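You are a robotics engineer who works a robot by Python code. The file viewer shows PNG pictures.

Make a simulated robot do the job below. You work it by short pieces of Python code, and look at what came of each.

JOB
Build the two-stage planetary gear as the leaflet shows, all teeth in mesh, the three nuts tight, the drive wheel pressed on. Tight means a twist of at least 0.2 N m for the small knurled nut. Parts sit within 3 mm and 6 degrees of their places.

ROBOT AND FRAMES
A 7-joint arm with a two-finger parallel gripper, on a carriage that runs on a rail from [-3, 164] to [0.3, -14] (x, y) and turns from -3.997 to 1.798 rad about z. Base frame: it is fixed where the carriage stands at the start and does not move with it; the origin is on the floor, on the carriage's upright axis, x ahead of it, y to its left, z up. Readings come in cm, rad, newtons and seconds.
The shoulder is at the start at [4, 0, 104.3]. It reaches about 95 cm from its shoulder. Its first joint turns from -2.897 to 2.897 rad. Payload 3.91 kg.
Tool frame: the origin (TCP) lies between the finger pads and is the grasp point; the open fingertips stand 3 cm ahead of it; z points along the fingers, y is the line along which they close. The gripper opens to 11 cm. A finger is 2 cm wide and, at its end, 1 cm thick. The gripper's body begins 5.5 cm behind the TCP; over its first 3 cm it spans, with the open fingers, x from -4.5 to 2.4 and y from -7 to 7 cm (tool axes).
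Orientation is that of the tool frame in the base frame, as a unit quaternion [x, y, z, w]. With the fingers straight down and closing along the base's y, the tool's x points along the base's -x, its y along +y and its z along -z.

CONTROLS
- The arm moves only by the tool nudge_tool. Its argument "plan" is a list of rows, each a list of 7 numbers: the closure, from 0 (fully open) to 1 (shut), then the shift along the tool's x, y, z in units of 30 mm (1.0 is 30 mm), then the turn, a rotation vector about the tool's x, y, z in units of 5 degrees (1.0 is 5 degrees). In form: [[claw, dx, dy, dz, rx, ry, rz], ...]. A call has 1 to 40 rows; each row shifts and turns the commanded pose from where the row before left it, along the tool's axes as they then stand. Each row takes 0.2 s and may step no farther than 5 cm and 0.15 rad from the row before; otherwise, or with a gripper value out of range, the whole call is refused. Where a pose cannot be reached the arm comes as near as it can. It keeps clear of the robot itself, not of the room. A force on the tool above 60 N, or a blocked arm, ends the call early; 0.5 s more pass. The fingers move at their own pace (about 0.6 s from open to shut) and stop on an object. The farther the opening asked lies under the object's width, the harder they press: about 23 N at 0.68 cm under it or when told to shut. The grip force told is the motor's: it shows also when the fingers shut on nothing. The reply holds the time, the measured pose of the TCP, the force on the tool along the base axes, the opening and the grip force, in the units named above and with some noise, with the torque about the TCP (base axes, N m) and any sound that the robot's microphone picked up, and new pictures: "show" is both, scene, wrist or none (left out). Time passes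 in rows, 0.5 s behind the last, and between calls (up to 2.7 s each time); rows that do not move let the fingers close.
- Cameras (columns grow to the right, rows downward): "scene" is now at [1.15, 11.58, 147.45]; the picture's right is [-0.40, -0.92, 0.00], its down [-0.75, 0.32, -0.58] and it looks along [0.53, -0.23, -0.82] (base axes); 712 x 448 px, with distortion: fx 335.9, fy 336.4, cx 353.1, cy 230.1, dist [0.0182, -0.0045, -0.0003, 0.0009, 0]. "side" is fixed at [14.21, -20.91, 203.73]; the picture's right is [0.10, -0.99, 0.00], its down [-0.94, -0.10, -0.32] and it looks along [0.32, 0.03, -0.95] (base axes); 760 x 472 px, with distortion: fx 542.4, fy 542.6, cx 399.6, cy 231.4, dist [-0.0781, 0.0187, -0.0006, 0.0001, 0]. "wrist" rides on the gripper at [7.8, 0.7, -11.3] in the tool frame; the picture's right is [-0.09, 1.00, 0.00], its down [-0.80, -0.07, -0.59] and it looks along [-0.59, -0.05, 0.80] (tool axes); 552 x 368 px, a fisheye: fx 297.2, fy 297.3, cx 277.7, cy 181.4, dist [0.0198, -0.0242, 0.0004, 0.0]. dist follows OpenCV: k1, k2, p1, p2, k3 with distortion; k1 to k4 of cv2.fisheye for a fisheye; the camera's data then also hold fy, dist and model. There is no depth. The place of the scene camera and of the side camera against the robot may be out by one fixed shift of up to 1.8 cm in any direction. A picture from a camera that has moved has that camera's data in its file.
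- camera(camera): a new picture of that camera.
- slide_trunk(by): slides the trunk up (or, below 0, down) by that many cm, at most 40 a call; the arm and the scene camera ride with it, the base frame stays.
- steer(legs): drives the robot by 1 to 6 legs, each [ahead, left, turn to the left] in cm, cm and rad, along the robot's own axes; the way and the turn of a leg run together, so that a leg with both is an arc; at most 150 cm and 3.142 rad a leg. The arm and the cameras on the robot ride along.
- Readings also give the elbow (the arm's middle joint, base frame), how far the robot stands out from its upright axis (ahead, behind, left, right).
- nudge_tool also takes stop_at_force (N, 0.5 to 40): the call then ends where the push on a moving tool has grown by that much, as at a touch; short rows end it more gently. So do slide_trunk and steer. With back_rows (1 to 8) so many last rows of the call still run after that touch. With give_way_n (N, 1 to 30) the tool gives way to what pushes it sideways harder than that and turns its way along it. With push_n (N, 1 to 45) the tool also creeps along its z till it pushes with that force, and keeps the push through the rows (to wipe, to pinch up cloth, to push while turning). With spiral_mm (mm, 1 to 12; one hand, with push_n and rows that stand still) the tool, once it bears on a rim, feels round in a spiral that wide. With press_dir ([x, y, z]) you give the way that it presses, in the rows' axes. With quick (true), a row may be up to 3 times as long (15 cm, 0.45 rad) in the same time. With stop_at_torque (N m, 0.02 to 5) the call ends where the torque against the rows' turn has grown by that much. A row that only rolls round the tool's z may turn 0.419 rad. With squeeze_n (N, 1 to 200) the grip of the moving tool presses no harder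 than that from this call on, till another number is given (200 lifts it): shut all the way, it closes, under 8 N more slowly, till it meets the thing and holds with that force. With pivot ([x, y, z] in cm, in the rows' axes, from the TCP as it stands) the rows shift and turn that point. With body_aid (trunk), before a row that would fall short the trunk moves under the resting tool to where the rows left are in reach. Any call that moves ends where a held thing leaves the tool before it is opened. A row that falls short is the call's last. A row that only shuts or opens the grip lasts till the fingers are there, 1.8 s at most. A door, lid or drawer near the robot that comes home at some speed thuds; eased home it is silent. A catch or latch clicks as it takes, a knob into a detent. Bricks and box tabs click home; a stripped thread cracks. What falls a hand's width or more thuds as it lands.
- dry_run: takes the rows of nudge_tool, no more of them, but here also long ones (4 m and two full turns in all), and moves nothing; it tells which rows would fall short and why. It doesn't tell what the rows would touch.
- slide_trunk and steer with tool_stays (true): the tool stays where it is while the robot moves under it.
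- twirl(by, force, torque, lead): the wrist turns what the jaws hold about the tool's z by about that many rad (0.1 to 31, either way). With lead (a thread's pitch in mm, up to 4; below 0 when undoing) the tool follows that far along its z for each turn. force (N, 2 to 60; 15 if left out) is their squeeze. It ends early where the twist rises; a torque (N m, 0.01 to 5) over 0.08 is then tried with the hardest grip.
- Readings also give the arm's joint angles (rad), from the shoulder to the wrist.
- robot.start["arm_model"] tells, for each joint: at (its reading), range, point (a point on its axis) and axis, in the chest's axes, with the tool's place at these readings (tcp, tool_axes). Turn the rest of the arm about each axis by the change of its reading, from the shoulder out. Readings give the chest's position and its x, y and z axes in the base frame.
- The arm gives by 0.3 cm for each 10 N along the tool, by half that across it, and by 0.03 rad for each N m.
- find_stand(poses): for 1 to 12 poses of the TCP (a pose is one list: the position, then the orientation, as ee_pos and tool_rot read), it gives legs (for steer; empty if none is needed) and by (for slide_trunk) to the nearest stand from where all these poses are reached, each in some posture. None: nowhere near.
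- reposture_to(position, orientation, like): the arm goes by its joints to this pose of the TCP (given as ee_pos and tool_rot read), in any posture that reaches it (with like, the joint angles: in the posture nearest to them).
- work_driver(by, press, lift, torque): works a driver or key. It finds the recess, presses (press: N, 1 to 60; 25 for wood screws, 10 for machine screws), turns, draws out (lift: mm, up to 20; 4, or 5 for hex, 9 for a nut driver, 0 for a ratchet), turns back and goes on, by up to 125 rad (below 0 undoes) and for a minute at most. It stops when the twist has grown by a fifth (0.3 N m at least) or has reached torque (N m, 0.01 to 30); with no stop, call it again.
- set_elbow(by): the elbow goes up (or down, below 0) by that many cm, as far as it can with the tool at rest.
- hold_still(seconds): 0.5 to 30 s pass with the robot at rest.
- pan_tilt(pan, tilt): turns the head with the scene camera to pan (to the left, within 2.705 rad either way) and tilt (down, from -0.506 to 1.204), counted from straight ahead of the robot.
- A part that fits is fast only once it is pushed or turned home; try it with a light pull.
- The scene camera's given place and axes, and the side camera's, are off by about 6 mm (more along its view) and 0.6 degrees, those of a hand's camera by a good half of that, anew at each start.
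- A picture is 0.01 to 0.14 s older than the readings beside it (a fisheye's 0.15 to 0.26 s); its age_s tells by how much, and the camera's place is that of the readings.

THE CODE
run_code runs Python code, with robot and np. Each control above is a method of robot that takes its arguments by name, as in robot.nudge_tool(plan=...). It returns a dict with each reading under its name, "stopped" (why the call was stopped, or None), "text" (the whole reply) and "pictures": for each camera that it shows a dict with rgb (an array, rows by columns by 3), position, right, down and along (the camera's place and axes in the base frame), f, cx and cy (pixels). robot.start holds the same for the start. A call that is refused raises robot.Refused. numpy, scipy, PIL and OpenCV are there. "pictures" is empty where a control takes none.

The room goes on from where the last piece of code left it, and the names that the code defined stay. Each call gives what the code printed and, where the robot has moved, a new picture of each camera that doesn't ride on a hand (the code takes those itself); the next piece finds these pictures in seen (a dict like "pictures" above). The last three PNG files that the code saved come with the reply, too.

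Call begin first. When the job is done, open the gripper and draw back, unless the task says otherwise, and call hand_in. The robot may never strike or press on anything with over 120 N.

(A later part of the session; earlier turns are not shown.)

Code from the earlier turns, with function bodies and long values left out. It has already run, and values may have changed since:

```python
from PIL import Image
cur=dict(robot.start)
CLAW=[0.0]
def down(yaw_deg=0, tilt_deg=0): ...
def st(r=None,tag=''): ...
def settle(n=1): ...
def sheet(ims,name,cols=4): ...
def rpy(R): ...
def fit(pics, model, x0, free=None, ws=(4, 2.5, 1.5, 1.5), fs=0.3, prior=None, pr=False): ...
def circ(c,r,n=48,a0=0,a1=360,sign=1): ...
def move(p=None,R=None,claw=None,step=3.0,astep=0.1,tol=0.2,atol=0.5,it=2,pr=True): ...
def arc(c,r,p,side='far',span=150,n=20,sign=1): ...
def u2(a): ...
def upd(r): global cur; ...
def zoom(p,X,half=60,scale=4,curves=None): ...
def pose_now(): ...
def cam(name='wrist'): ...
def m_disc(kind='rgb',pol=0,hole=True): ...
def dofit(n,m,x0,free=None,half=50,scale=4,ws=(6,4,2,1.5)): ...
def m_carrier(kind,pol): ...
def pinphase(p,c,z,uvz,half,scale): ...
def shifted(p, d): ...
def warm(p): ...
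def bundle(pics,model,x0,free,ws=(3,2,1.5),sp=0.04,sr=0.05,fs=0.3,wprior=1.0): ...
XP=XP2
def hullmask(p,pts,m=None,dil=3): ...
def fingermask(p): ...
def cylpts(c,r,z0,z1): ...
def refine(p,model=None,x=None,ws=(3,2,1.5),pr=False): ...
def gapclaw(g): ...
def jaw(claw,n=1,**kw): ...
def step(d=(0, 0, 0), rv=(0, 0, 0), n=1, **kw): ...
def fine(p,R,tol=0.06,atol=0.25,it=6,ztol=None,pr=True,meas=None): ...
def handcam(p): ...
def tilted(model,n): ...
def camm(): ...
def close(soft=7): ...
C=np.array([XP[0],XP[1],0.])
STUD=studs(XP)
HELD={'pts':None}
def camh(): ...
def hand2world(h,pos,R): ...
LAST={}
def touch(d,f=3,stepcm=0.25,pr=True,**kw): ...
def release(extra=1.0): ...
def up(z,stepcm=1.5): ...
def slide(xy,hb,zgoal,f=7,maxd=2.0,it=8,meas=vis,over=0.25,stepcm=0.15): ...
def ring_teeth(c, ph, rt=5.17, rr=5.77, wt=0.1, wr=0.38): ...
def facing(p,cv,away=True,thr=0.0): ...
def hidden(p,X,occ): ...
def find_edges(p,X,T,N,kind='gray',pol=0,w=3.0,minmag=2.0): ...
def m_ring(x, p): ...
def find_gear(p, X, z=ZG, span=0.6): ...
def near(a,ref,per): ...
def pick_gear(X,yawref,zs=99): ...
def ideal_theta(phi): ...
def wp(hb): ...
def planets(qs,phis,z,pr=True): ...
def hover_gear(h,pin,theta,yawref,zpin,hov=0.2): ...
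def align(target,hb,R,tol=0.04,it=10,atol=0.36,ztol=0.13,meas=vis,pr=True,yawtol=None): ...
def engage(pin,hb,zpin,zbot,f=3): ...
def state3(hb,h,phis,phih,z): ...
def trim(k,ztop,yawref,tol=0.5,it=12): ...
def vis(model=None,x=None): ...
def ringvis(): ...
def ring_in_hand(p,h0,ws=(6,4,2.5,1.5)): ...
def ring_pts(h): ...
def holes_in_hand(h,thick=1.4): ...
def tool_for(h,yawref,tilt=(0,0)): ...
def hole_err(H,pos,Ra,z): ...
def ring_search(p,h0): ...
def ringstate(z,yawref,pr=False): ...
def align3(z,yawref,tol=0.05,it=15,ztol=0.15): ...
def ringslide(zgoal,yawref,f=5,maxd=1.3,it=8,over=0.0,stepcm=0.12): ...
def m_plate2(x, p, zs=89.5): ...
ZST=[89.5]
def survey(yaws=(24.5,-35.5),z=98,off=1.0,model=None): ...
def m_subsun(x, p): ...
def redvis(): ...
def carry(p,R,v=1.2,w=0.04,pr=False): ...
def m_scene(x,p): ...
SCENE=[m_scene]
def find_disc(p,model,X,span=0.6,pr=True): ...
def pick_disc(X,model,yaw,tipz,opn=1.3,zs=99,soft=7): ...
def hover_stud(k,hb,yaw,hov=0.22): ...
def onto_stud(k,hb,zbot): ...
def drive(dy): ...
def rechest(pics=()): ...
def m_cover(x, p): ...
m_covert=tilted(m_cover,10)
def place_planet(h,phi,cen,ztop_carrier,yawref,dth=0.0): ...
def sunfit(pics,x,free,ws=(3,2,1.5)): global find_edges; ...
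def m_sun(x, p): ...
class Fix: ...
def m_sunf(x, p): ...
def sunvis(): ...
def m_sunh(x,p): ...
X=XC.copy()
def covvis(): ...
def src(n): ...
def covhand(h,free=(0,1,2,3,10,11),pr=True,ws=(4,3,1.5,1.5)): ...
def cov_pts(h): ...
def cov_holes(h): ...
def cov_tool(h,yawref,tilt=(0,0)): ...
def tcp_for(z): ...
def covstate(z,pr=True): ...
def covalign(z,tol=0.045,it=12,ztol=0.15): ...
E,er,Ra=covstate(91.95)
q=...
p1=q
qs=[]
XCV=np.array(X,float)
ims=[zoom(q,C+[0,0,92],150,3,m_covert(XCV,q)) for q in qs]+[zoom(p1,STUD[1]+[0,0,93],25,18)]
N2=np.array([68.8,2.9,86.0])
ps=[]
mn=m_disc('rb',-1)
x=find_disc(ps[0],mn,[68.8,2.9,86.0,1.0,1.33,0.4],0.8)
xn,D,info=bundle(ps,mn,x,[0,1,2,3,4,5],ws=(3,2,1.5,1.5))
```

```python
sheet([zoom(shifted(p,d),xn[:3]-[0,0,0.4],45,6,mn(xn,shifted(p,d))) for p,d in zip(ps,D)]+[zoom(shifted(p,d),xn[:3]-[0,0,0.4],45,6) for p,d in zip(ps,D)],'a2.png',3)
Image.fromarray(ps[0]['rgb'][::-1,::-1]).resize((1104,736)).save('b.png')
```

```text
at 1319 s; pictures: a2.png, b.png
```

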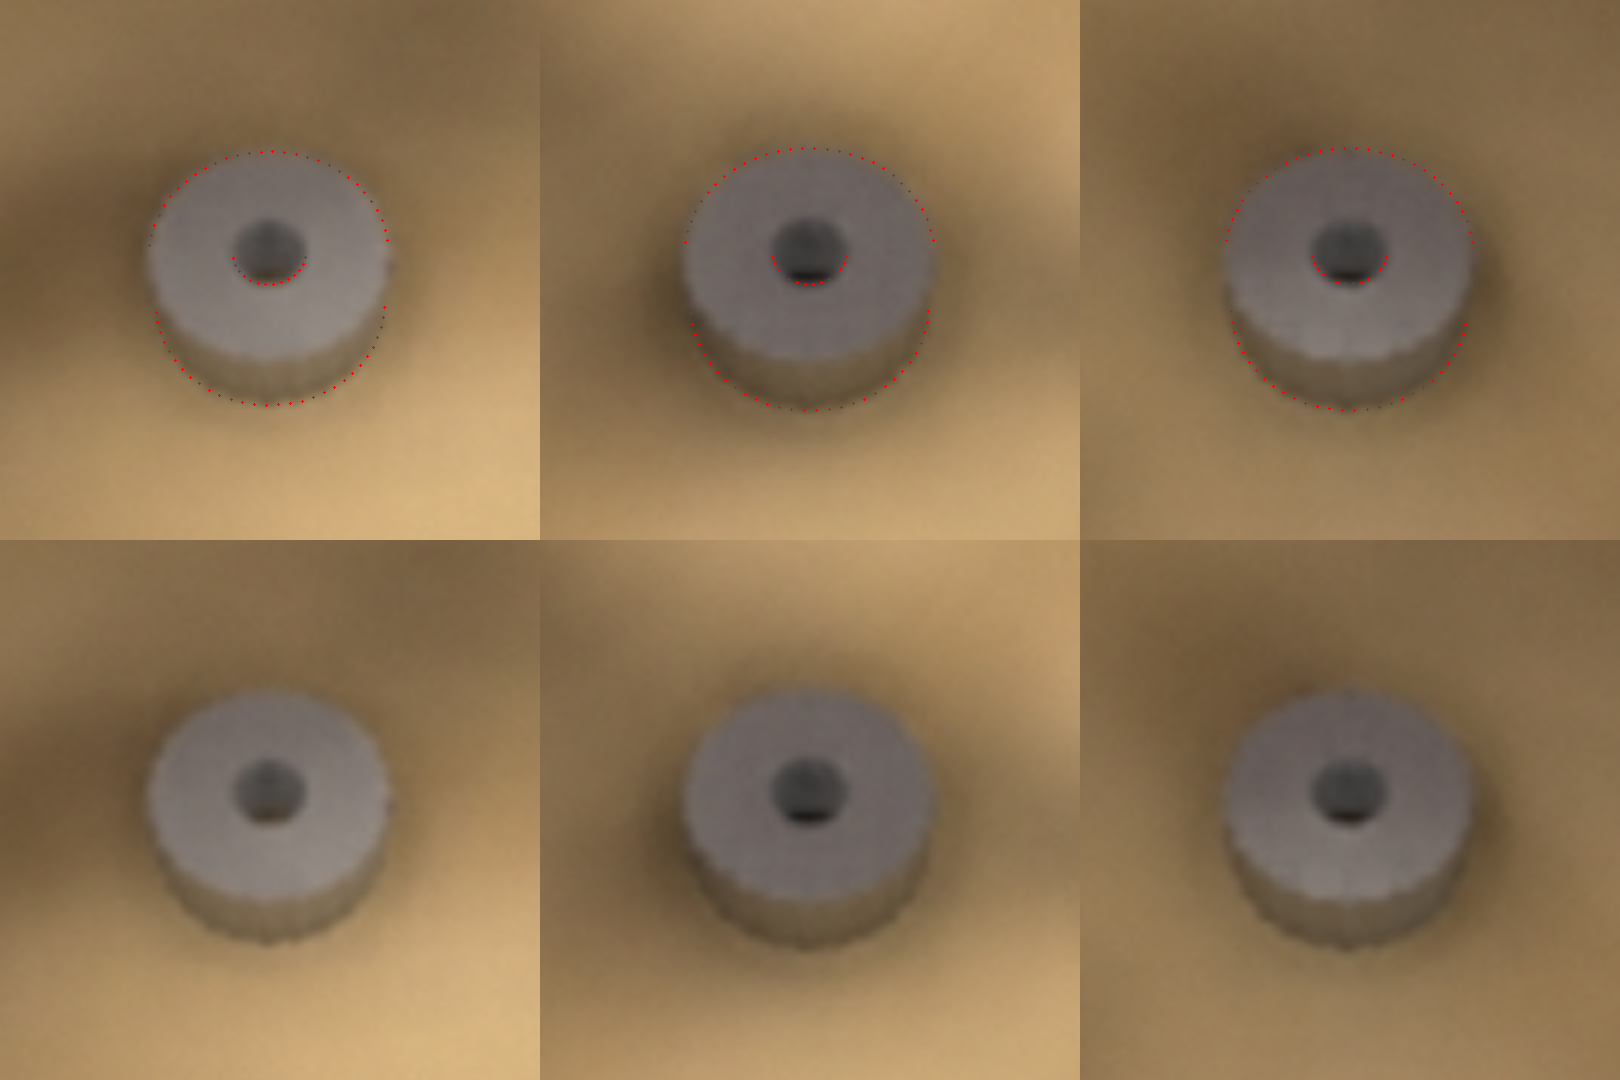

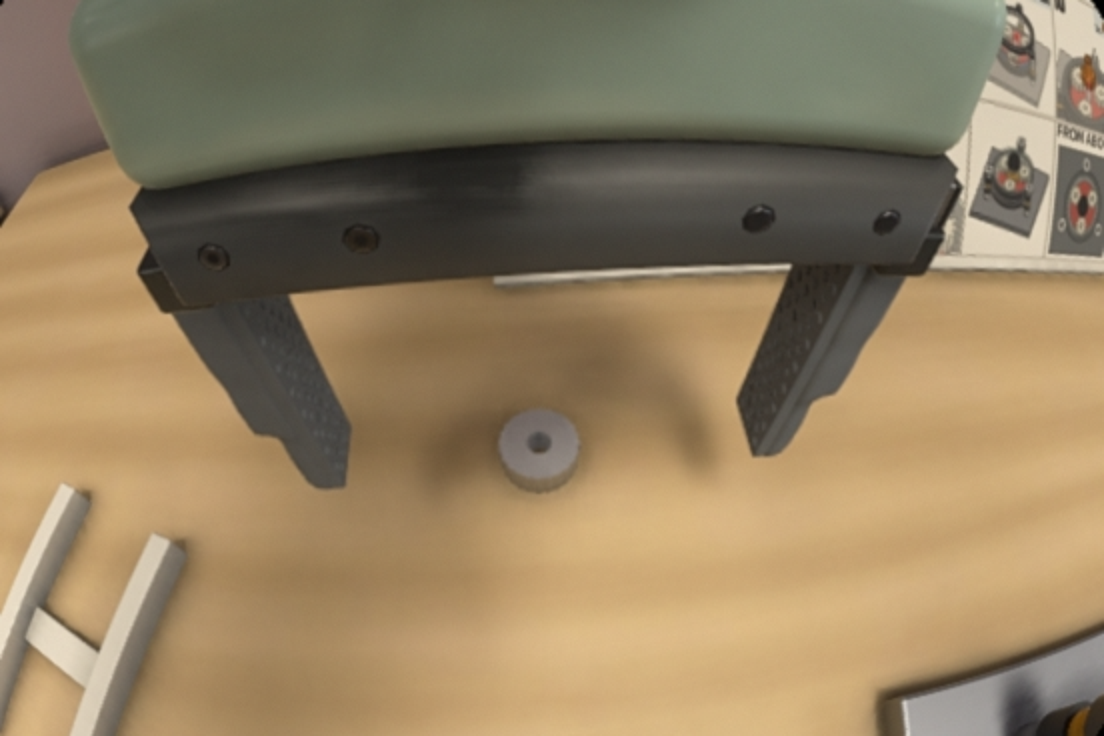

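```python
def m_nut(x,p):
    c=np.array(x[:3])
    return [(*arc(c,x[4],p,'far',170,36),'rb',-1),(*arc(c,x[4],p,'near',170,36),'rb',-1),(*circ(c,x[5],24,sign=-1),'gray',1)]
xn2,D,info=bundle(ps,m_nut,xn,[0,1,2,4,5],ws=(3,2,1.5,1.5));print(xn2,D,info)
XN=np.array([xn2[0],xn2[1],86.12,1.12,xn2[4],xn2[5]])
def pick_nut(Xn,yaw,tipz=85.2,zs=95):
    Xn=np.array(Xn,float);up(max(zs,pose_now()[0][2]))
    move([Xn[0],Xn[1],max(zs,pose_now()[0][2])],down(yaw),claw=gapclaw(5.0),pr=False)
    move([Xn[0],Xn[1],Xn[2]+6],down(yaw),pr=False)
    x=find_disc(camh(),m_nut,Xn,0.8)
    move([x[0],x[1],Xn[2]+3.6],down(yaw),claw=gapclaw(4.0),pr=False);x=find_disc(camh(),m_nut,x,0.2)
    fine([x[0],x[1],Xn[2]+3.3],down(yaw),0.06,0.3,it=4)
    r=touch([0,0,tipz+2.97-pose_now()[0][2]],3,0.15)
    for i in range(6):
        p=camh();x=find_disc(p,m_nut,x,0.1);e=x[:2]-p['tp'][:2];ez=tipz+2.97-p['tp'][2];print('offset',e,ez,rpy(p['tR']))
        if abs(e@u2(yaw)[:2])<0.035 and np.linalg.norm(e)<0.09 and abs(ez)<0.09: break
        step([e[0]*.6,e[1]*.6,ez*.5]);settle()
    close(7);zp=pose_now()[0][2]
    step([0,0,4],n=5);settle()
    return nuthand([0,0.02,Xn[2]-zp,*Xn[3:]])
def nuthand(h0):
    p=camh();q=handcam(p);q['mask']=p['fmask']
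    h,info=fit(q,m_nut,h0,[0,1],ws=(4,3,2,1.5),pr=True)
    h2,info=fit(q,m_nut,h,[0,1,2],ws=(1.5,1.5),pr=True)
    HELD['pts']=[cylpts(h,h[4]+0.03,h[2],h[2]-h[3]-0.05)];LAST['hand']=zoom(q,h[:3],50,8,m_nut(h,q))
    return h,h2
hN,hN2=pick_nut(XN,0)
Image.fromarray(LAST['hand']).save('a3.png');st()
```

```text
[68.991  2.92  86.1    1.2    1.38   0.419] [[-0.049  0.008 -0.033  0.001  0.012  0.001]
 [-0.007 -0.009  0.006 -0.003  0.    -0.001]
 [ 0.056  0.001  0.027  0.002 -0.011 -0.002]] {'mad': np.float64(0.1573905846517524), 'n': 304}
found [68.957  2.993 86.12 ] inl 0.88 n 94
found [68.976  2.909 86.12 ] inl 0.82 n 94
fine 4 err [-0.034 -0.045  0.097] [ 0.133 -0.086  0.124] F [-0.2, -0.1, 0.8]
touch [68.85  3.04 88.16] F [-1.0, 0.1, -0.9] M [0.0, -0.01, 0.01] gap 3.96 |  | []
found [68.798  2.972 86.12 ] inl 0.77 n 96
offset [-0.063 -0.034] 0.014302855627931876 [-0.166  0.102 -0.123]
found [69.031  2.969 86.12 ] inl 0.85 n 94
offset [0.208 0.008] 0.01786167094306279 [-0.157  0.134 -0.12 ]
found [69.022  2.956 86.12 ] inl 0.82 n 96
offset [ 0.116 -0.015] -0.018782928298534785 [-0.141  0.095 -0.129]
found [69.041  2.954 86.12 ] inl 0.80 n 95
offset [0.055 0.011] -0.03398047038548668 [-0.159  0.114 -0.122]
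found [69.006  2.975 86.12 ] inl 0.84 n 95
offset [-0.077 -0.058] -0.009245230814954652 [-0.147  0.159 -0.12 ]
found [69.01   2.975 86.12 ] inl 0.88 n 96
offset [-0.096 -0.05 ] -0.018757570267737833 [-0.159  0.093 -0.12 ]
closed t 1340.4 p [69.21, 2.96, 88.1] rpy [-0.23  0.11 -0.11] F [0.3, 0.2, -1.1] M [-0.01, -0.02, -0.02] gap 2.61 gf 22.2 stop None
[-0.08   0.017 -2.022  1.12   1.38   0.419] n 66 / 96 mad 0.22 inl 0.65
[-0.041  0.013 -2.086  1.12   1.38   0.419] n 66 / 96 mad 0.18 inl 0.68
 t 1342.1 p [69.07, 2.89, 92.21] rpy [-0.23  0.11 -0.11] F [0.7, 0.1, -0.1] M [0.0, 0.0, 0.03] gap 2.61 gf 22.4 stop None
at 1342 s; pictures: scene, side, a3.png
```

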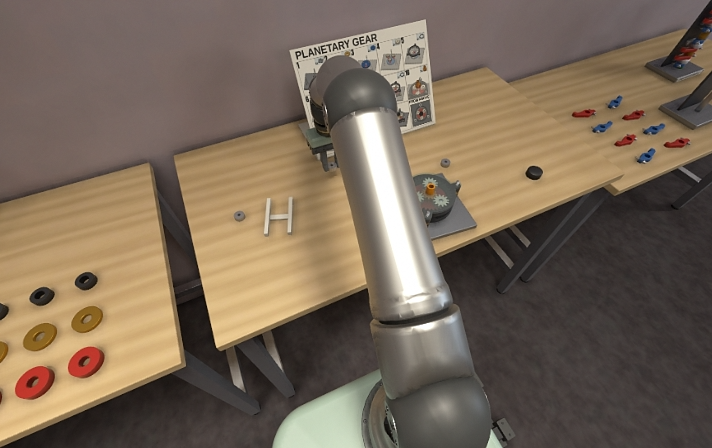

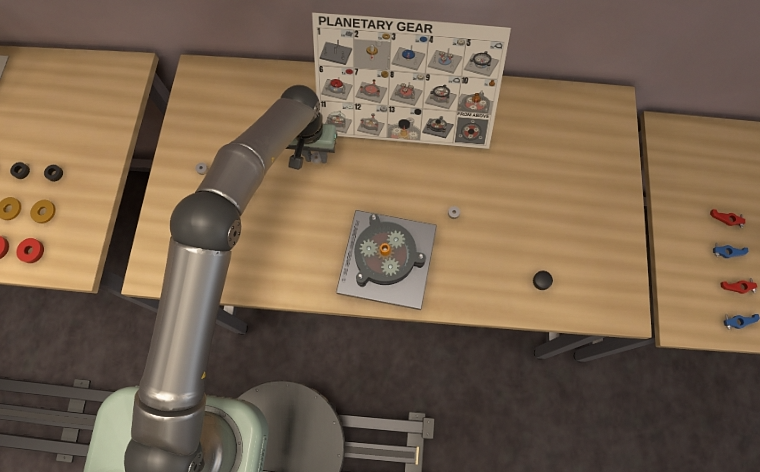

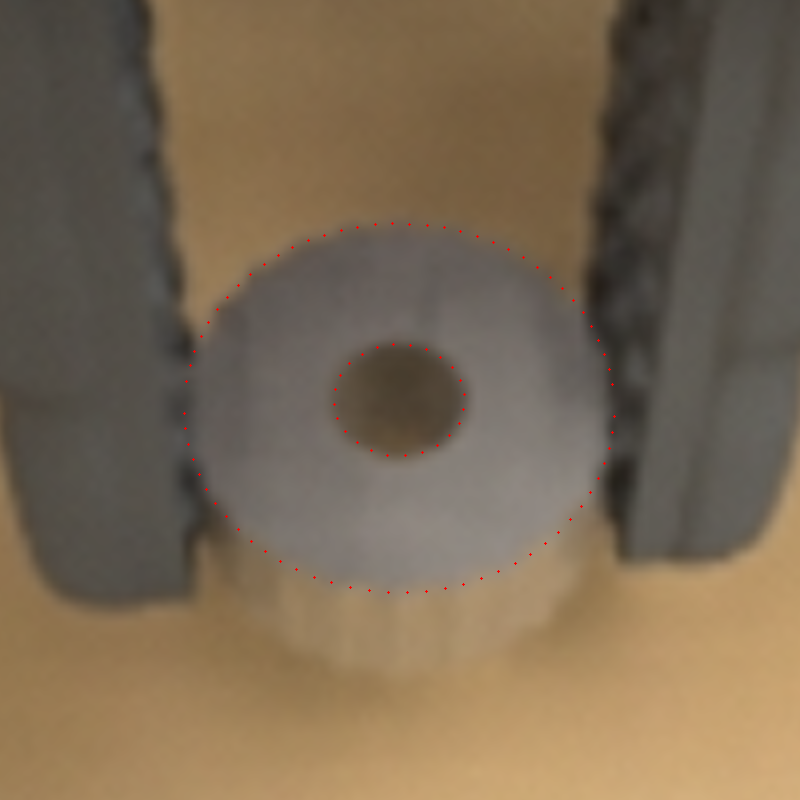

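```python
print([ (j['range'],j['at']) for j in robot.start['arm_model']['joints']] if 'joints' in robot.start['arm_model'] else robot.start['arm_model'])
def nut_hb(h,h2): 
    m=(h+h2)/2;return np.array([m[0],m[1],m[2]-1.12])
hb=nut_hb(hN,hN2);print(hb)
ZST[0]=92.6
up(100)
hover_stud(1,hb,24.5)
r=touch([0,0,-0.9],3,0.06);settle(3);w=wp(hb);print(w-STUD[1]-[0,0,93.7],cur['mean force'])
q=LAST['q'];Image.fromarray(zoom(q,STUD[1]+[0,0,93.5],70,6)).save('a4.png')
```

```text
{'at': [0.75887, 0.09111, -0.51976, 1.75057, 0.04677, 1.31214, -1.28858], 'range': [[-2.86234, 2.86234], [-1.46608, 2.05949], [-2.56563, 2.56563], [0.03491, 2.56563], [-2.86234, 2.86234], [-2.00713, 2.00713], [-3.00197, 3.00197]], 'point': [[4.0, 0.0, -16.0], [4.0, 0.0, 0.0], [4.75, -0.71, 11.35], [7.59, -5.99, 37.54], [11.13, -17.56, 38.25], [17.71, -40.3, 31.99], [17.71, -40.29, 24.99]], 'axis': [[0.0, 0.0, -1.0], [0.6881, 0.7256, 0.0], [0.066, -0.0626, 0.9959], [0.9561, 0.2895, -0.0452], [0.2691, -0.9285, -0.2557], [0.9605, 0.2783, 0.0001], [0.0, 0.0, -1.0]], 'slides': [False, False, False, False, False, False, False], 'tcp': [17.71, -40.29, 11.49], 'tool_axes': [[-1.0, 0.0001, 0.0], [0.0001, 1.0, 0.0], [0.0, 0.0, -1.0]]}
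[-0.06   0.015 -3.174]
 al 0 [-0.02  -0.046 -0.593] [-0.121  0.135  0.037] [0.0, -0.6, -0.9]
 al 1 [ 0.057 -0.041 -0.102] [-0.096  0.082  0.012] [0.6, -0.2, 0.1]
 al 2 [ 0.087  0.05  -0.073] [-0.097  0.087  0.027] [0.3, -0.1, -0.3]
 al 3 [0.104 0.061 0.026] [-0.12   0.085  0.008] [-0.1, -0.1, -0.8]
 al 4 [-0.04  -0.01   0.073] [-0.085  0.134  0.011] [0.6, -0.2, -1.2]
 al 5 [-0.063  0.007  0.077] [-0.147  0.075  0.022] [0.3, -0.3, -0.7]
 al 6 [-0.123  0.041 -0.007] [-0.097  0.11   0.018] [0.0, 0.1, -0.4]
 al 7 [ 0.045 -0.034  0.016] [-0.105  0.113  0.004] [1.2, -0.3, 0.0]
 al 8 [-0.053 -0.003 -0.046] [-0.074  0.106  0.02 ] [0.0, -0.5, -0.6]
 al 9 [ 0.047 -0.021  0.043] [-0.117  0.073  0.015] [0.2, 0.9, -1.0]
 al 10 [0.009 0.008 0.041] [-0.09  0.12  0.01] [-0.1, 0.1, -0.4]
touch [ 54.61 -12.34  96.6 ] F [-0.5, 1.9, -0.6] M [-0.05, 0.0, -0.01] gap 2.62 | stopped in row 10: the force on the tool changed by as much  | []
[-0.055 -0.066 -0.145] [0.77, 0.45, -0.23]
at 1360 s; pictures: scene, side, a4.png
```

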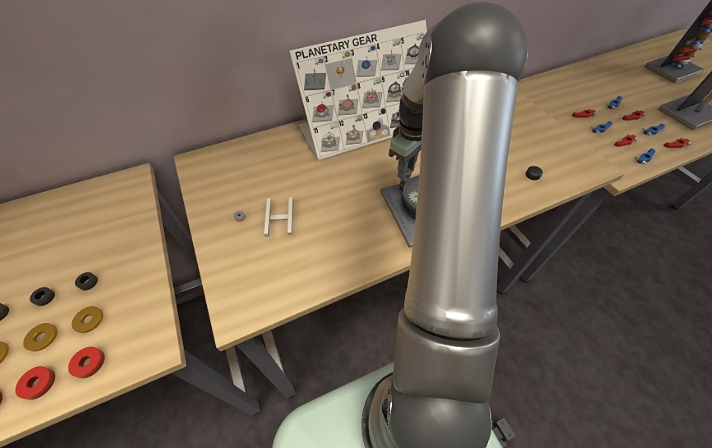

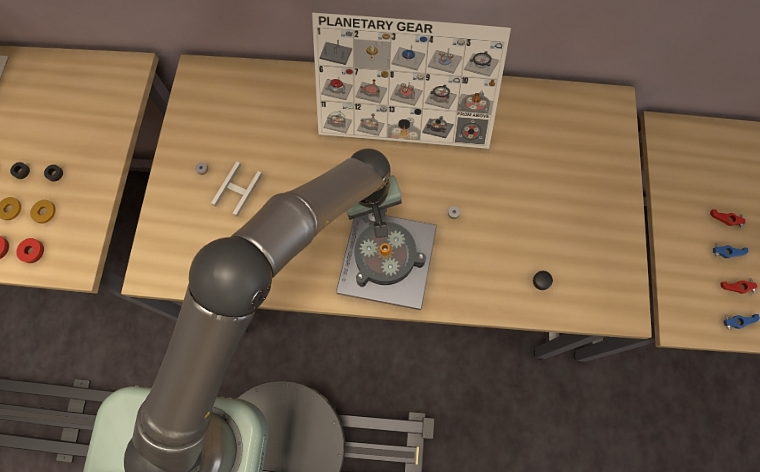

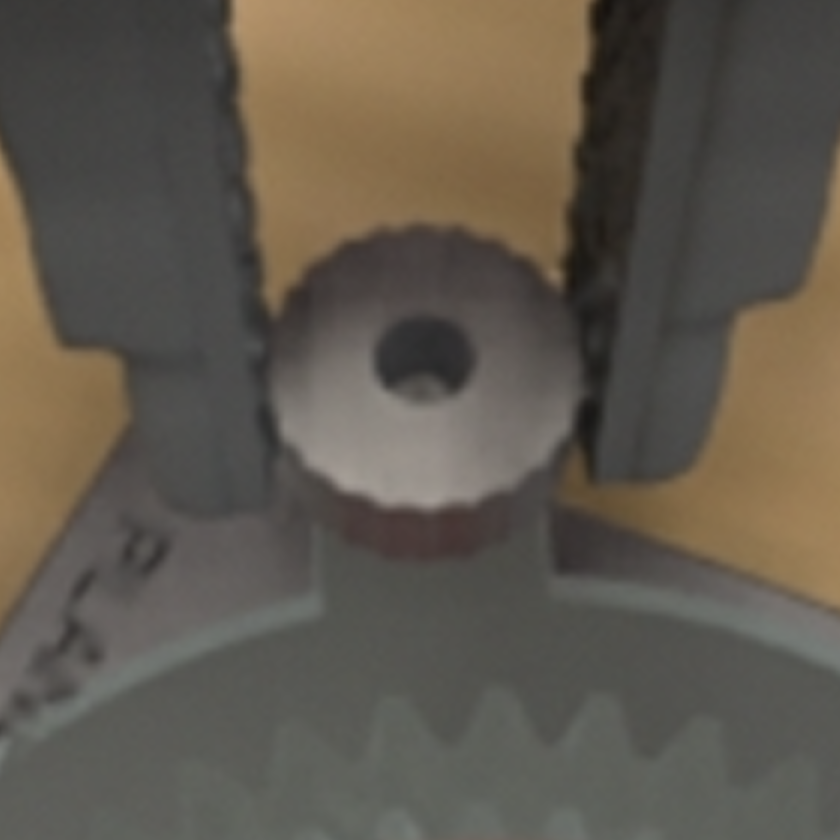

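```python
step([0.03,0.03,0]);settle()
r=touch([0,0,-0.5],5,0.05);settle(3);w=wp(hb);print(w-STUD[1]-[0,0,93.7],cur['mean force'],cur['moment'],cur['joint angles'])
q=LAST['q'];Image.fromarray(zoom(q,STUD[1]+[0,0,93.5],70,6)).save('a5.png')
print(r['text'])
```

```text
touch [ 54.68 -12.34  96.2 ] F [-0.7, -1.6, -1.4] M [-0.04, 0.0, -0.01] gap 2.62 |  | []
[ 0.046  0.026 -0.576] [-0.62, -1.4, -0.35] [-0.04, 0.01, 0.0] [0.499, 0.752, 0.031, 1.569, -0.038, 0.82, -0.881]
t: 1362.7
ee_pos: [54.65, -12.38, 96.23]
tool_rot: [-0.212, 0.977, -0.003, -0.002]
ft_force: [-0.7, -1.6, -1.4]
moment: [-0.04, 0.0, -0.01]
finger_gap: 2.62
gripper_force: 21.5
joint angles: [0.499, 0.752, 0.031, 1.569, -0.038, 0.82, -0.881]
elbow: [29.1, 0.76, 138.22]
joints allow a turn about the tool's z of: [4.538, -2.793]
trunk travel left (down, up): [-57.8, 1.2]
robot x, y, heading: [-0.37, 14.6, -0.006]
stands out: [61.0, 20.9, 170.6, 49.9]
chest position: [-0.22, 14.64, 113.42]
chest axes: [[1.0, -0.0053, 0.0], [0.0053, 1.0, 0.0001], [0.0, -0.0001, 1.0]]
head pan, tilt: [-0.408, 0.956]
at 1363 s; pictures: scene, side, a5.png
```

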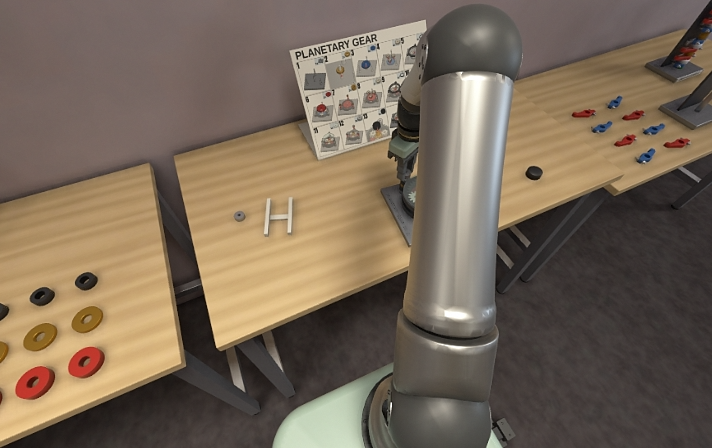

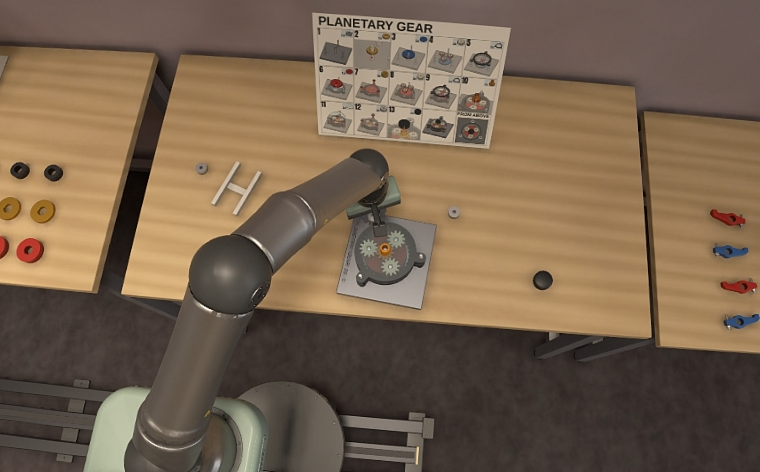

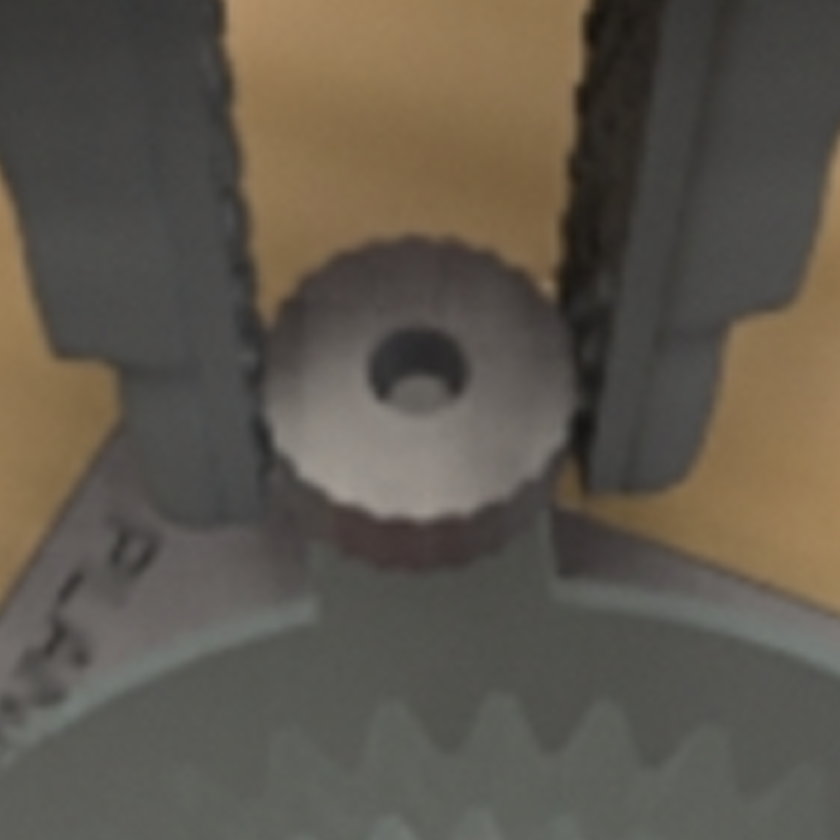

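```python
step([-0.02,-0.02,0]);settle()
r=touch([0,0,-0.6],5,0.04);settle(3);w=wp(hb);print(w-STUD[1]-[0,0,93.7],cur['mean force'],cur['moment'],cur['joint angles'])
q=LAST['q'];Image.fromarray(zoom(q,STUD[1]+[0,0,93.5],70,6)).save('a5.png')
print(r['text'])
```

```text
touch [ 54.68 -12.32  96.07] F [1.0, -0.2, 1.0] M [0.05, 0.03, 0.02] gap 2.62 | stopped in row 8: the force on the tool changed by as much a | []
[ 0.037  0.005 -0.734] [0.36, -0.36, 0.48] [0.04, 0.02, -0.01] [0.501, 0.754, 0.033, 1.569, -0.038, 0.817, -0.885]
t: 1366.4
ee_pos: [54.68, -12.33, 96.08]
tool_rot: [-0.212, 0.977, -0.002, -0.001]
ft_force: [1.0, -0.2, 1.0]
moment: [0.05, 0.03, 0.02]
finger_gap: 2.62
gripper_force: 21.9
joint angles: [0.501, 0.754, 0.033, 1.569, -0.038, 0.819, -0.885]
elbow: [28.84, 0.61, 138.19]
joints allow a turn about the tool's z of: [4.538, -2.793]
trunk travel left (down, up): [-57.8, 1.2]
robot x, y, heading: [-0.37, 14.59, -0.006]
stands out: [61.0, 20.9, 170.6, 49.9]
chest position: [-0.22, 14.65, 113.41]
chest axes: [[1.0, -0.0053, 0.0], [0.0053, 1.0, 0.0], [0.0, 0.0, 1.0]]
head pan, tilt: [-0.408, 0.956]
stopped in row 8: the force on the tool changed by as much as was asked; the commanded pose now lies on the row's line, as far along as the tool got
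at 1367 s; pictures: scene, side, a5.png
```

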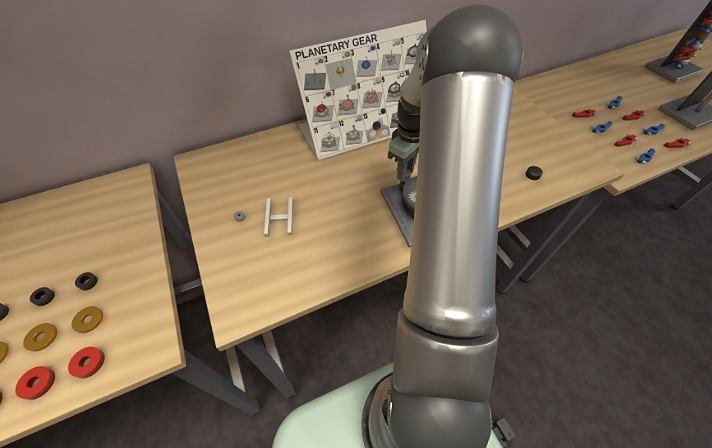

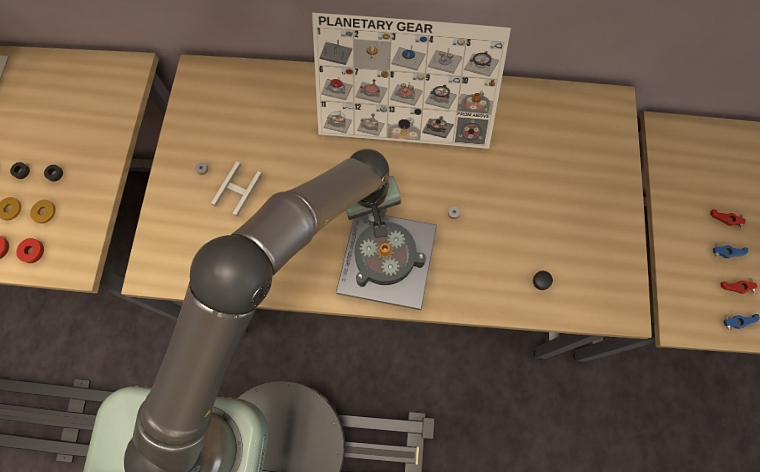

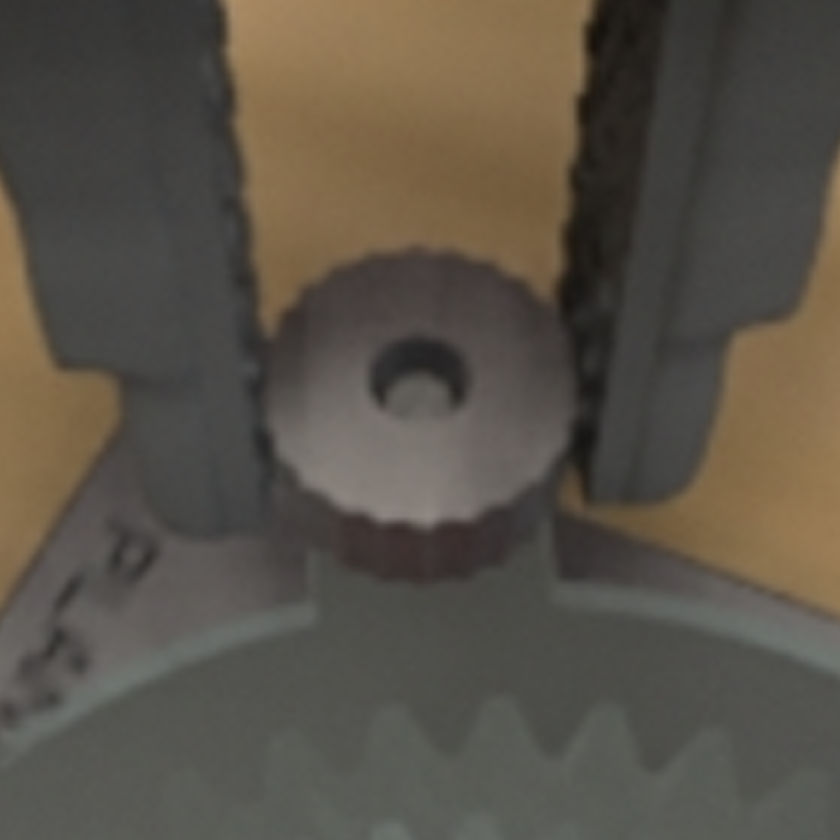

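```python
def nut_on(k,z0=94.0,pr=True):
    # height and place of the nut on stud k from the wrist picture
    HELD['pts']=None
    p=camh();m=p['mask'].copy();
    p2=dict(p);mm=m.astype(np.uint8);hullmask(p,cylpts(STUD[k],1.45,94.3,92.5),mm,2);p2['mask']=mm.astype(bool)
    q=refine(p2,SCENE[0],XP,ws=(3,1.5));q['mask']=p['fmask'];LAST['q']=q
    mod=lambda x,p:[(*arc(np.array(x[:3]),x[4],p,'far',120,30),'rgb',0),(*arc(np.array(x[:3]),x[4],p,'near',120,30),'rgb',0),(*arc(np.array(x[:3]),x[5],p,'far',120,12,-1),'gray',1)]
    best=None
    for z in np.arange(93.5,94.3,0.1):
        x,info=fit(q,mod,[STUD[k][0],STUD[k][1],z,1.12,1.37,0.419],[2],ws=(1.5,1.5))
        if best is None or info['inl']>best[1]: best=(x,info['inl'])
    x=best[0]
    if pr: print('nut top z %.3f inl %.2f'%(x[2],best[1]),'tcp',q['tp']-STUD[k],'rpy',rpy(q['tR']))
    LAST['nz']=zoom(q,STUD[k]+[0,0,93.5],60,5,mod(x,q))
    return x[2],q['tp'],q['tR']
def centre(k,z,tol=0.035,it=10,yaw=None):
    for i in range(it+1):
        zn,pos,Ra=nut_on(k,pr=False);R=down(rpy(Ra)[2] if yaw is None else yaw)
        tip=hand2world(np.array([0,0.015,-2.6]),pos,Ra);e=STUD[k]+[0,0,z-2.6]-tip;er=np.degrees((R*Ra.inv()).as_rotvec())
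        print(' c',i,e,er,'nut %.3f'%zn)
        if (np.linalg.norm(e[:2])<tol and abs(e[2])<0.1 and np.abs(er[:2]).max()<0.35) or i==it: break
        g=1.0 if np.linalg.norm(e)>0.25 else 0.5
        rv=np.where(np.abs(er)>0.3,er*0.6,0)
        step(e*g-np.cross(np.radians(rv),[0,0,-2.6]),rv);settle()
    return zn
release(0.8);settle(2)
zn=centre(1,96.12);ims=[LAST['nz']]
r=upd(robot.twirl(by=6.28,force=12,torque=0.06,lead=1.25));print(r['text'])
```

```text
released t 1367.8 p [54.68, -12.32, 96.08] rpy [-0.2   0.16 24.49] F [0.2, -0.4, 0.2] M [0.02, -0.03, -0.04] gap 3.39 gf 0.0 stop None
 c 0 [-0.09  -0.034 -0.02 ] [ 0.279 -0.059 -0.   ] nut 94.179
 c 1 [-0.092 -0.032 -0.018] [ 0.279 -0.061 -0.   ] nut 94.177
 c 2 [-0.092 -0.034 -0.02 ] [ 0.274 -0.06  -0.   ] nut 94.179
 c 3 [ 0.037  0.03  -0.02 ] [ 0.278 -0.06  -0.   ] nut 94.178
 c 4 [-0.018 -0.073  0.084] [ 0.257 -0.089 -0.   ] nut 94.185
 c 5 [-0.014 -0.076 -0.02 ] [ 0.273 -0.054 -0.   ] nut 94.186
 c 6 [ 0.029  0.02  -0.017] [ 0.281 -0.064 -0.   ] nut 94.185
t: 1391.2
ee_pos: [54.65, -12.31, 95.92]
tool_rot: [0.977, 0.211, -0.003, 0.0]
ft_force: [0.6, 0.2, 0.4]
mean force: [-0.36, 0.06, 0.04]
moment: [0.01, 0.0, 0.0]
finger_gap: 4.13
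gripper_force: 0.0
joint angles: [0.045, 0.867, -0.658, 1.567, 0.616, 0.93, 1.798]
elbow: [34.05, 10.79, 135.85]
trunk travel left (down, up): [-57.8, 1.2]
robot x, y, heading: [-0.37, 14.59, -0.006]
stands out: [65.0, 20.9, 170.6, 49.9]
chest position: [-0.22, 14.64, 113.42]
chest axes: [[1.0, -0.0053, 0.0], [0.0053, 1.0, 0.0], [0.0, 0.0, 1.0]]
head pan, tilt: [-0.408, 0.956]
fingers rolled: 6.283
strokes: 3
at 1391 s; pictures: scene, side
```

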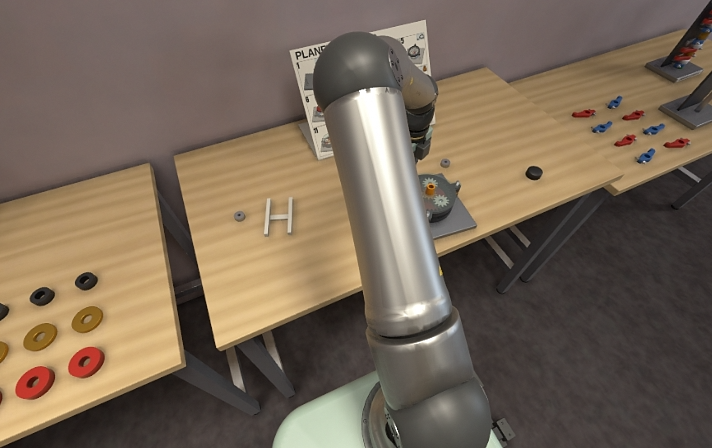

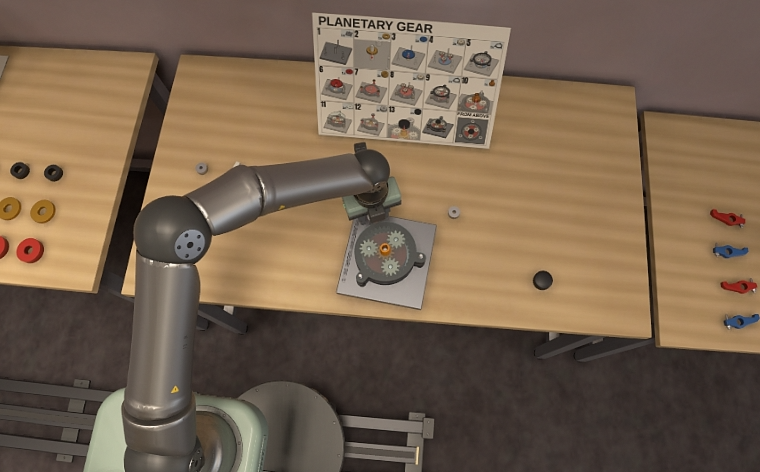

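```python
CLAW[0]=gapclaw(4.15)
zn,pos,Ra=nut_on(1);ims.append(LAST['nz'])
print(LAST['q']['d'])
sheet(ims,'a6.png',2)
Image.fromarray(zoom(LAST['q'],STUD[1]+[0,0,93.5],170,3,m_scene(XP,LAST['q']))).save('b.png')
```

```text
nut top z 94.137 inl 0.81 tcp [-0.073  0.002 96.008] rpy [  -0.106   -0.357 -155.564]
[-0.063 -0.068  0.063 -0.016  0.025 -0.   ]
at 1391 s; pictures: a6.png, b.png
```

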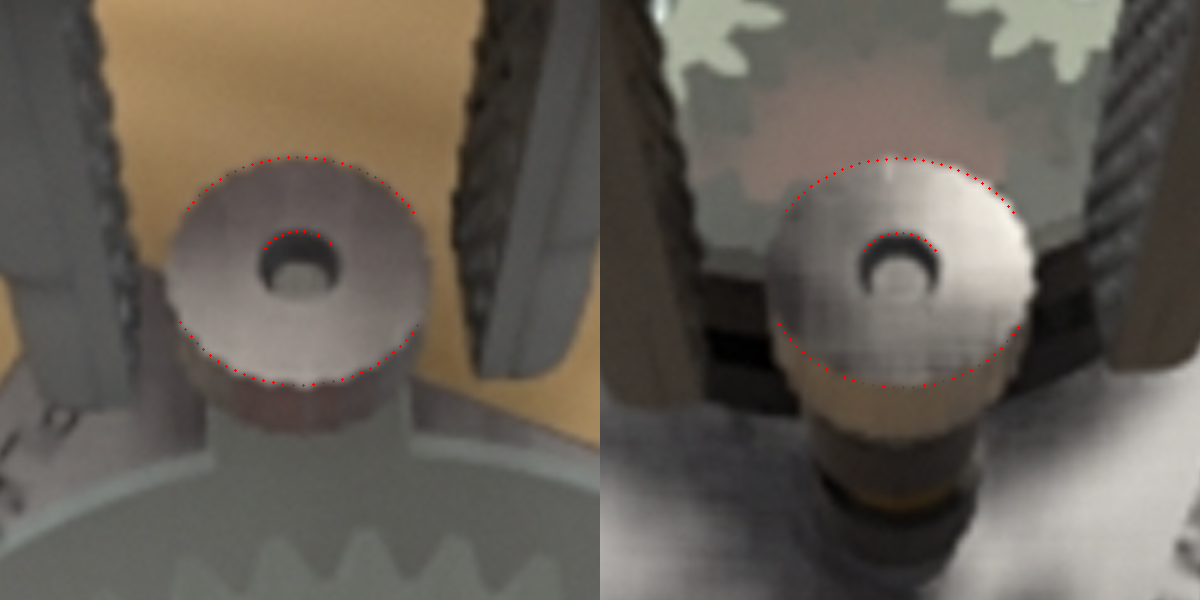

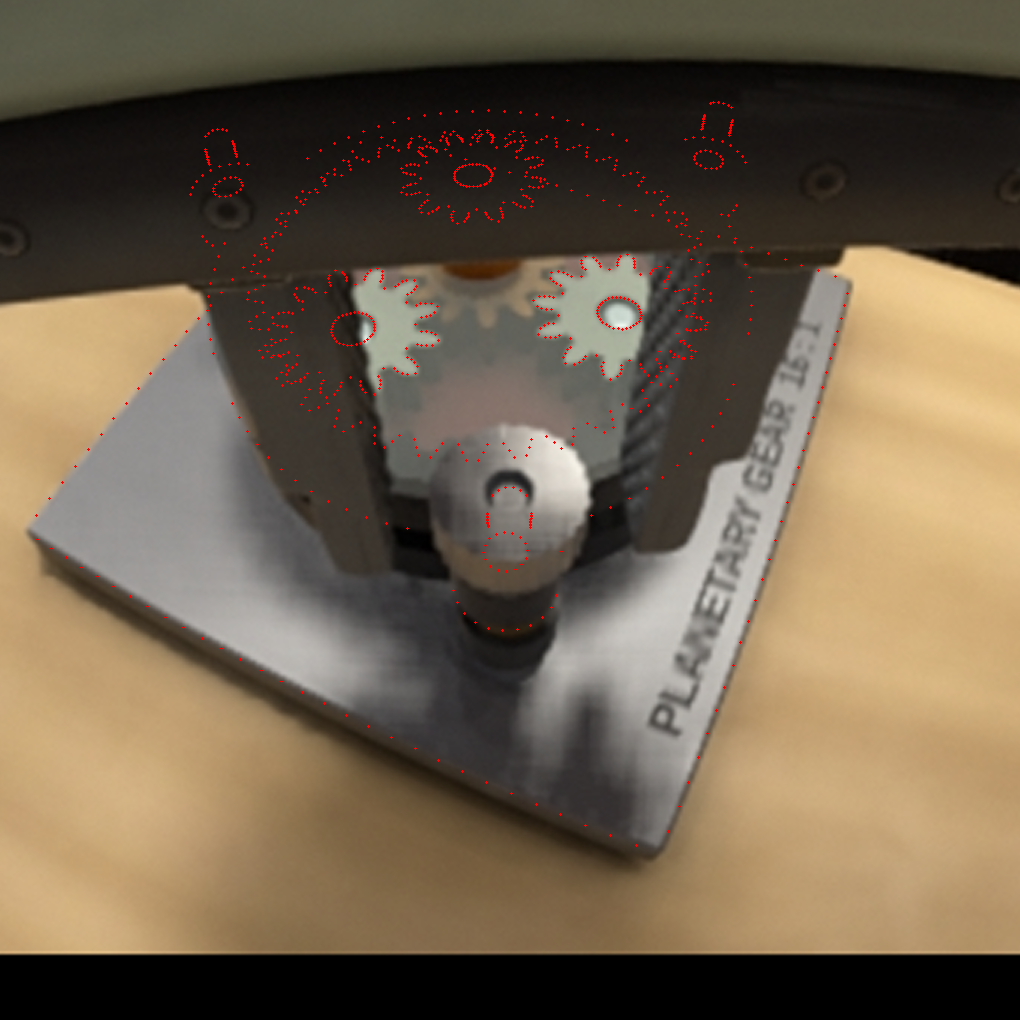

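```python
def tw(by,force=12,torque=0.06,lead=1.25):
    r=upd(robot.twirl(by=by,force=force,torque=torque,lead=lead));CLAW[0]=gapclaw(r['finger_gap']+0.02)
    L=r['text'].split('\n');i=[j for j,l in enumerate(L) if l.startswith('head pan')][0]
    print('twirl t',r['t'],'p',r['ee_pos'],'yaw %.1f'%rpy(pose_now()[1])[2],'F',r.get('mean force'),'M',r['moment'],'gap',r['finger_gap'],L[i+1:],r['stopped']);return r
tw(12.56)
zn,pos,Ra=nut_on(1);ims.append(LAST['nz'])
sheet(ims,'a6.png',3)
```

```text
twirl t 1437.9 p [54.57, -12.58, 95.73] yaw -155.4 F [-0.09, -0.32, -0.03] M [0.02, 0.03, -0.01] gap 4.13 ['fingers rolled: 12.566', 'strokes: 5'] None
nut top z 93.884 inl 0.83 tcp [-0.061 -0.008 95.765] rpy [  -0.429   -0.308 -155.445]
at 1438 s; pictures: scene, side, a6.png
```

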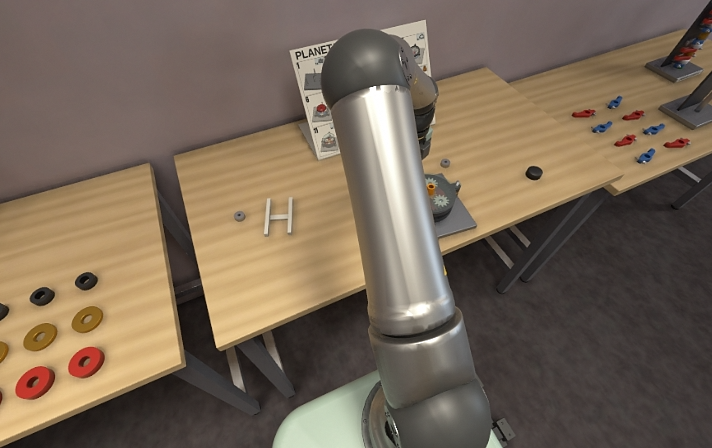

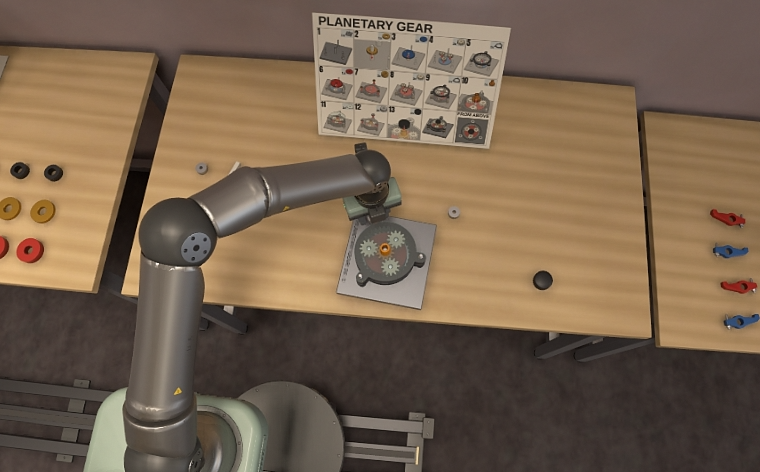

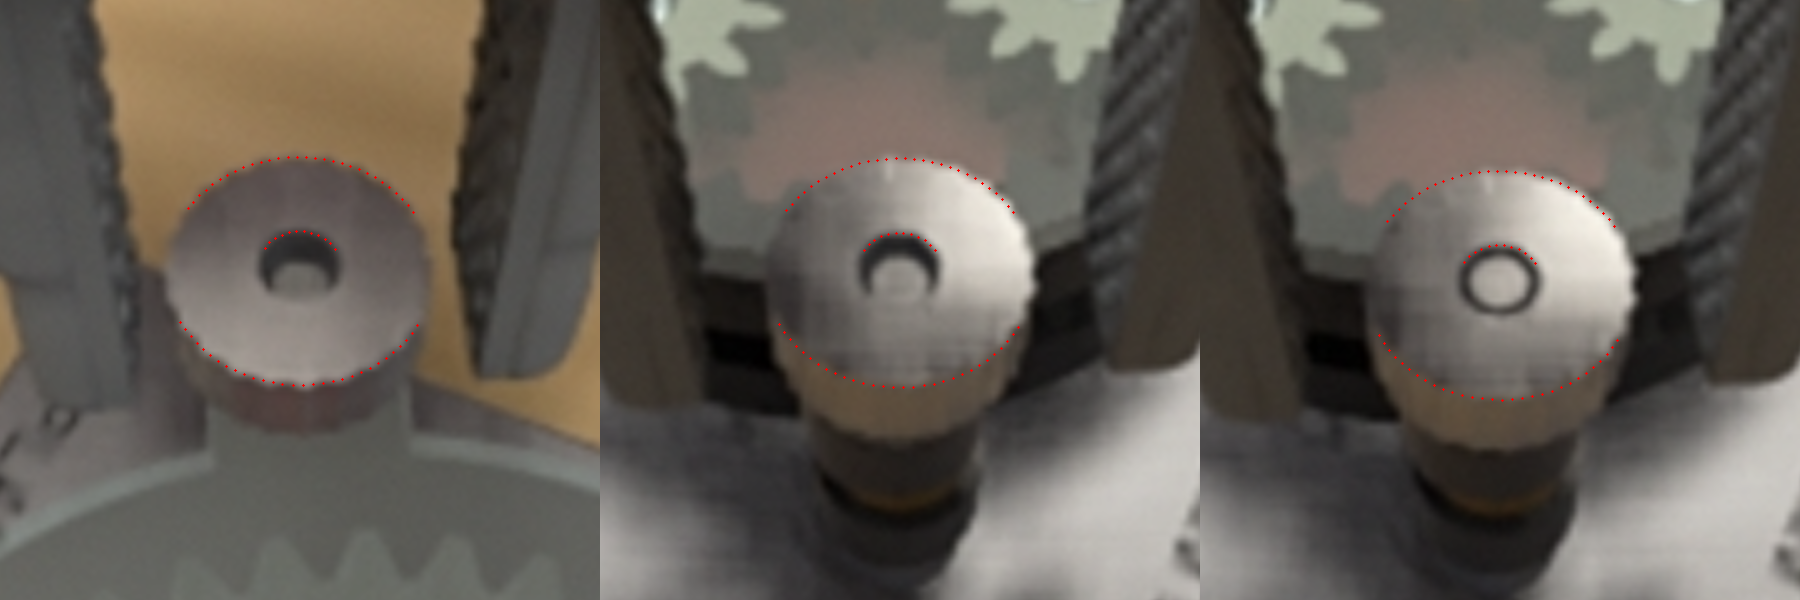

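```python
step([0.02,0,0.13]);settle()
nut_on(1)
r=tw(15,force=15,torque=0.3)
zn,pos,Ra=nut_on(1);ims.append(LAST['nz']);print(LAST['q']['d'])
sheet(ims[-2:],'a6.png',2)
```

```text
nut top z 93.890 inl 0.83 tcp [-0.059 -0.012 95.876] rpy [  -0.421   -0.285 -155.492]
twirl t 1495.4 p [54.61, -12.5, 95.67] yaw -114.6 F [0.2, -0.17, 0.29] M [0.03, 0.01, -0.02] gap 4.1 ['fingers rolled: 14.992', 'strokes: 6'] None
nut top z 93.782 inl 0.78 tcp [-0.023 -0.103 95.787] rpy [  -1.264    0.504 -114.648]
[-0.047 -0.111  0.078 -0.064 -0.009 -0.021]
at 1495 s; pictures: scene, side, a6.png
```

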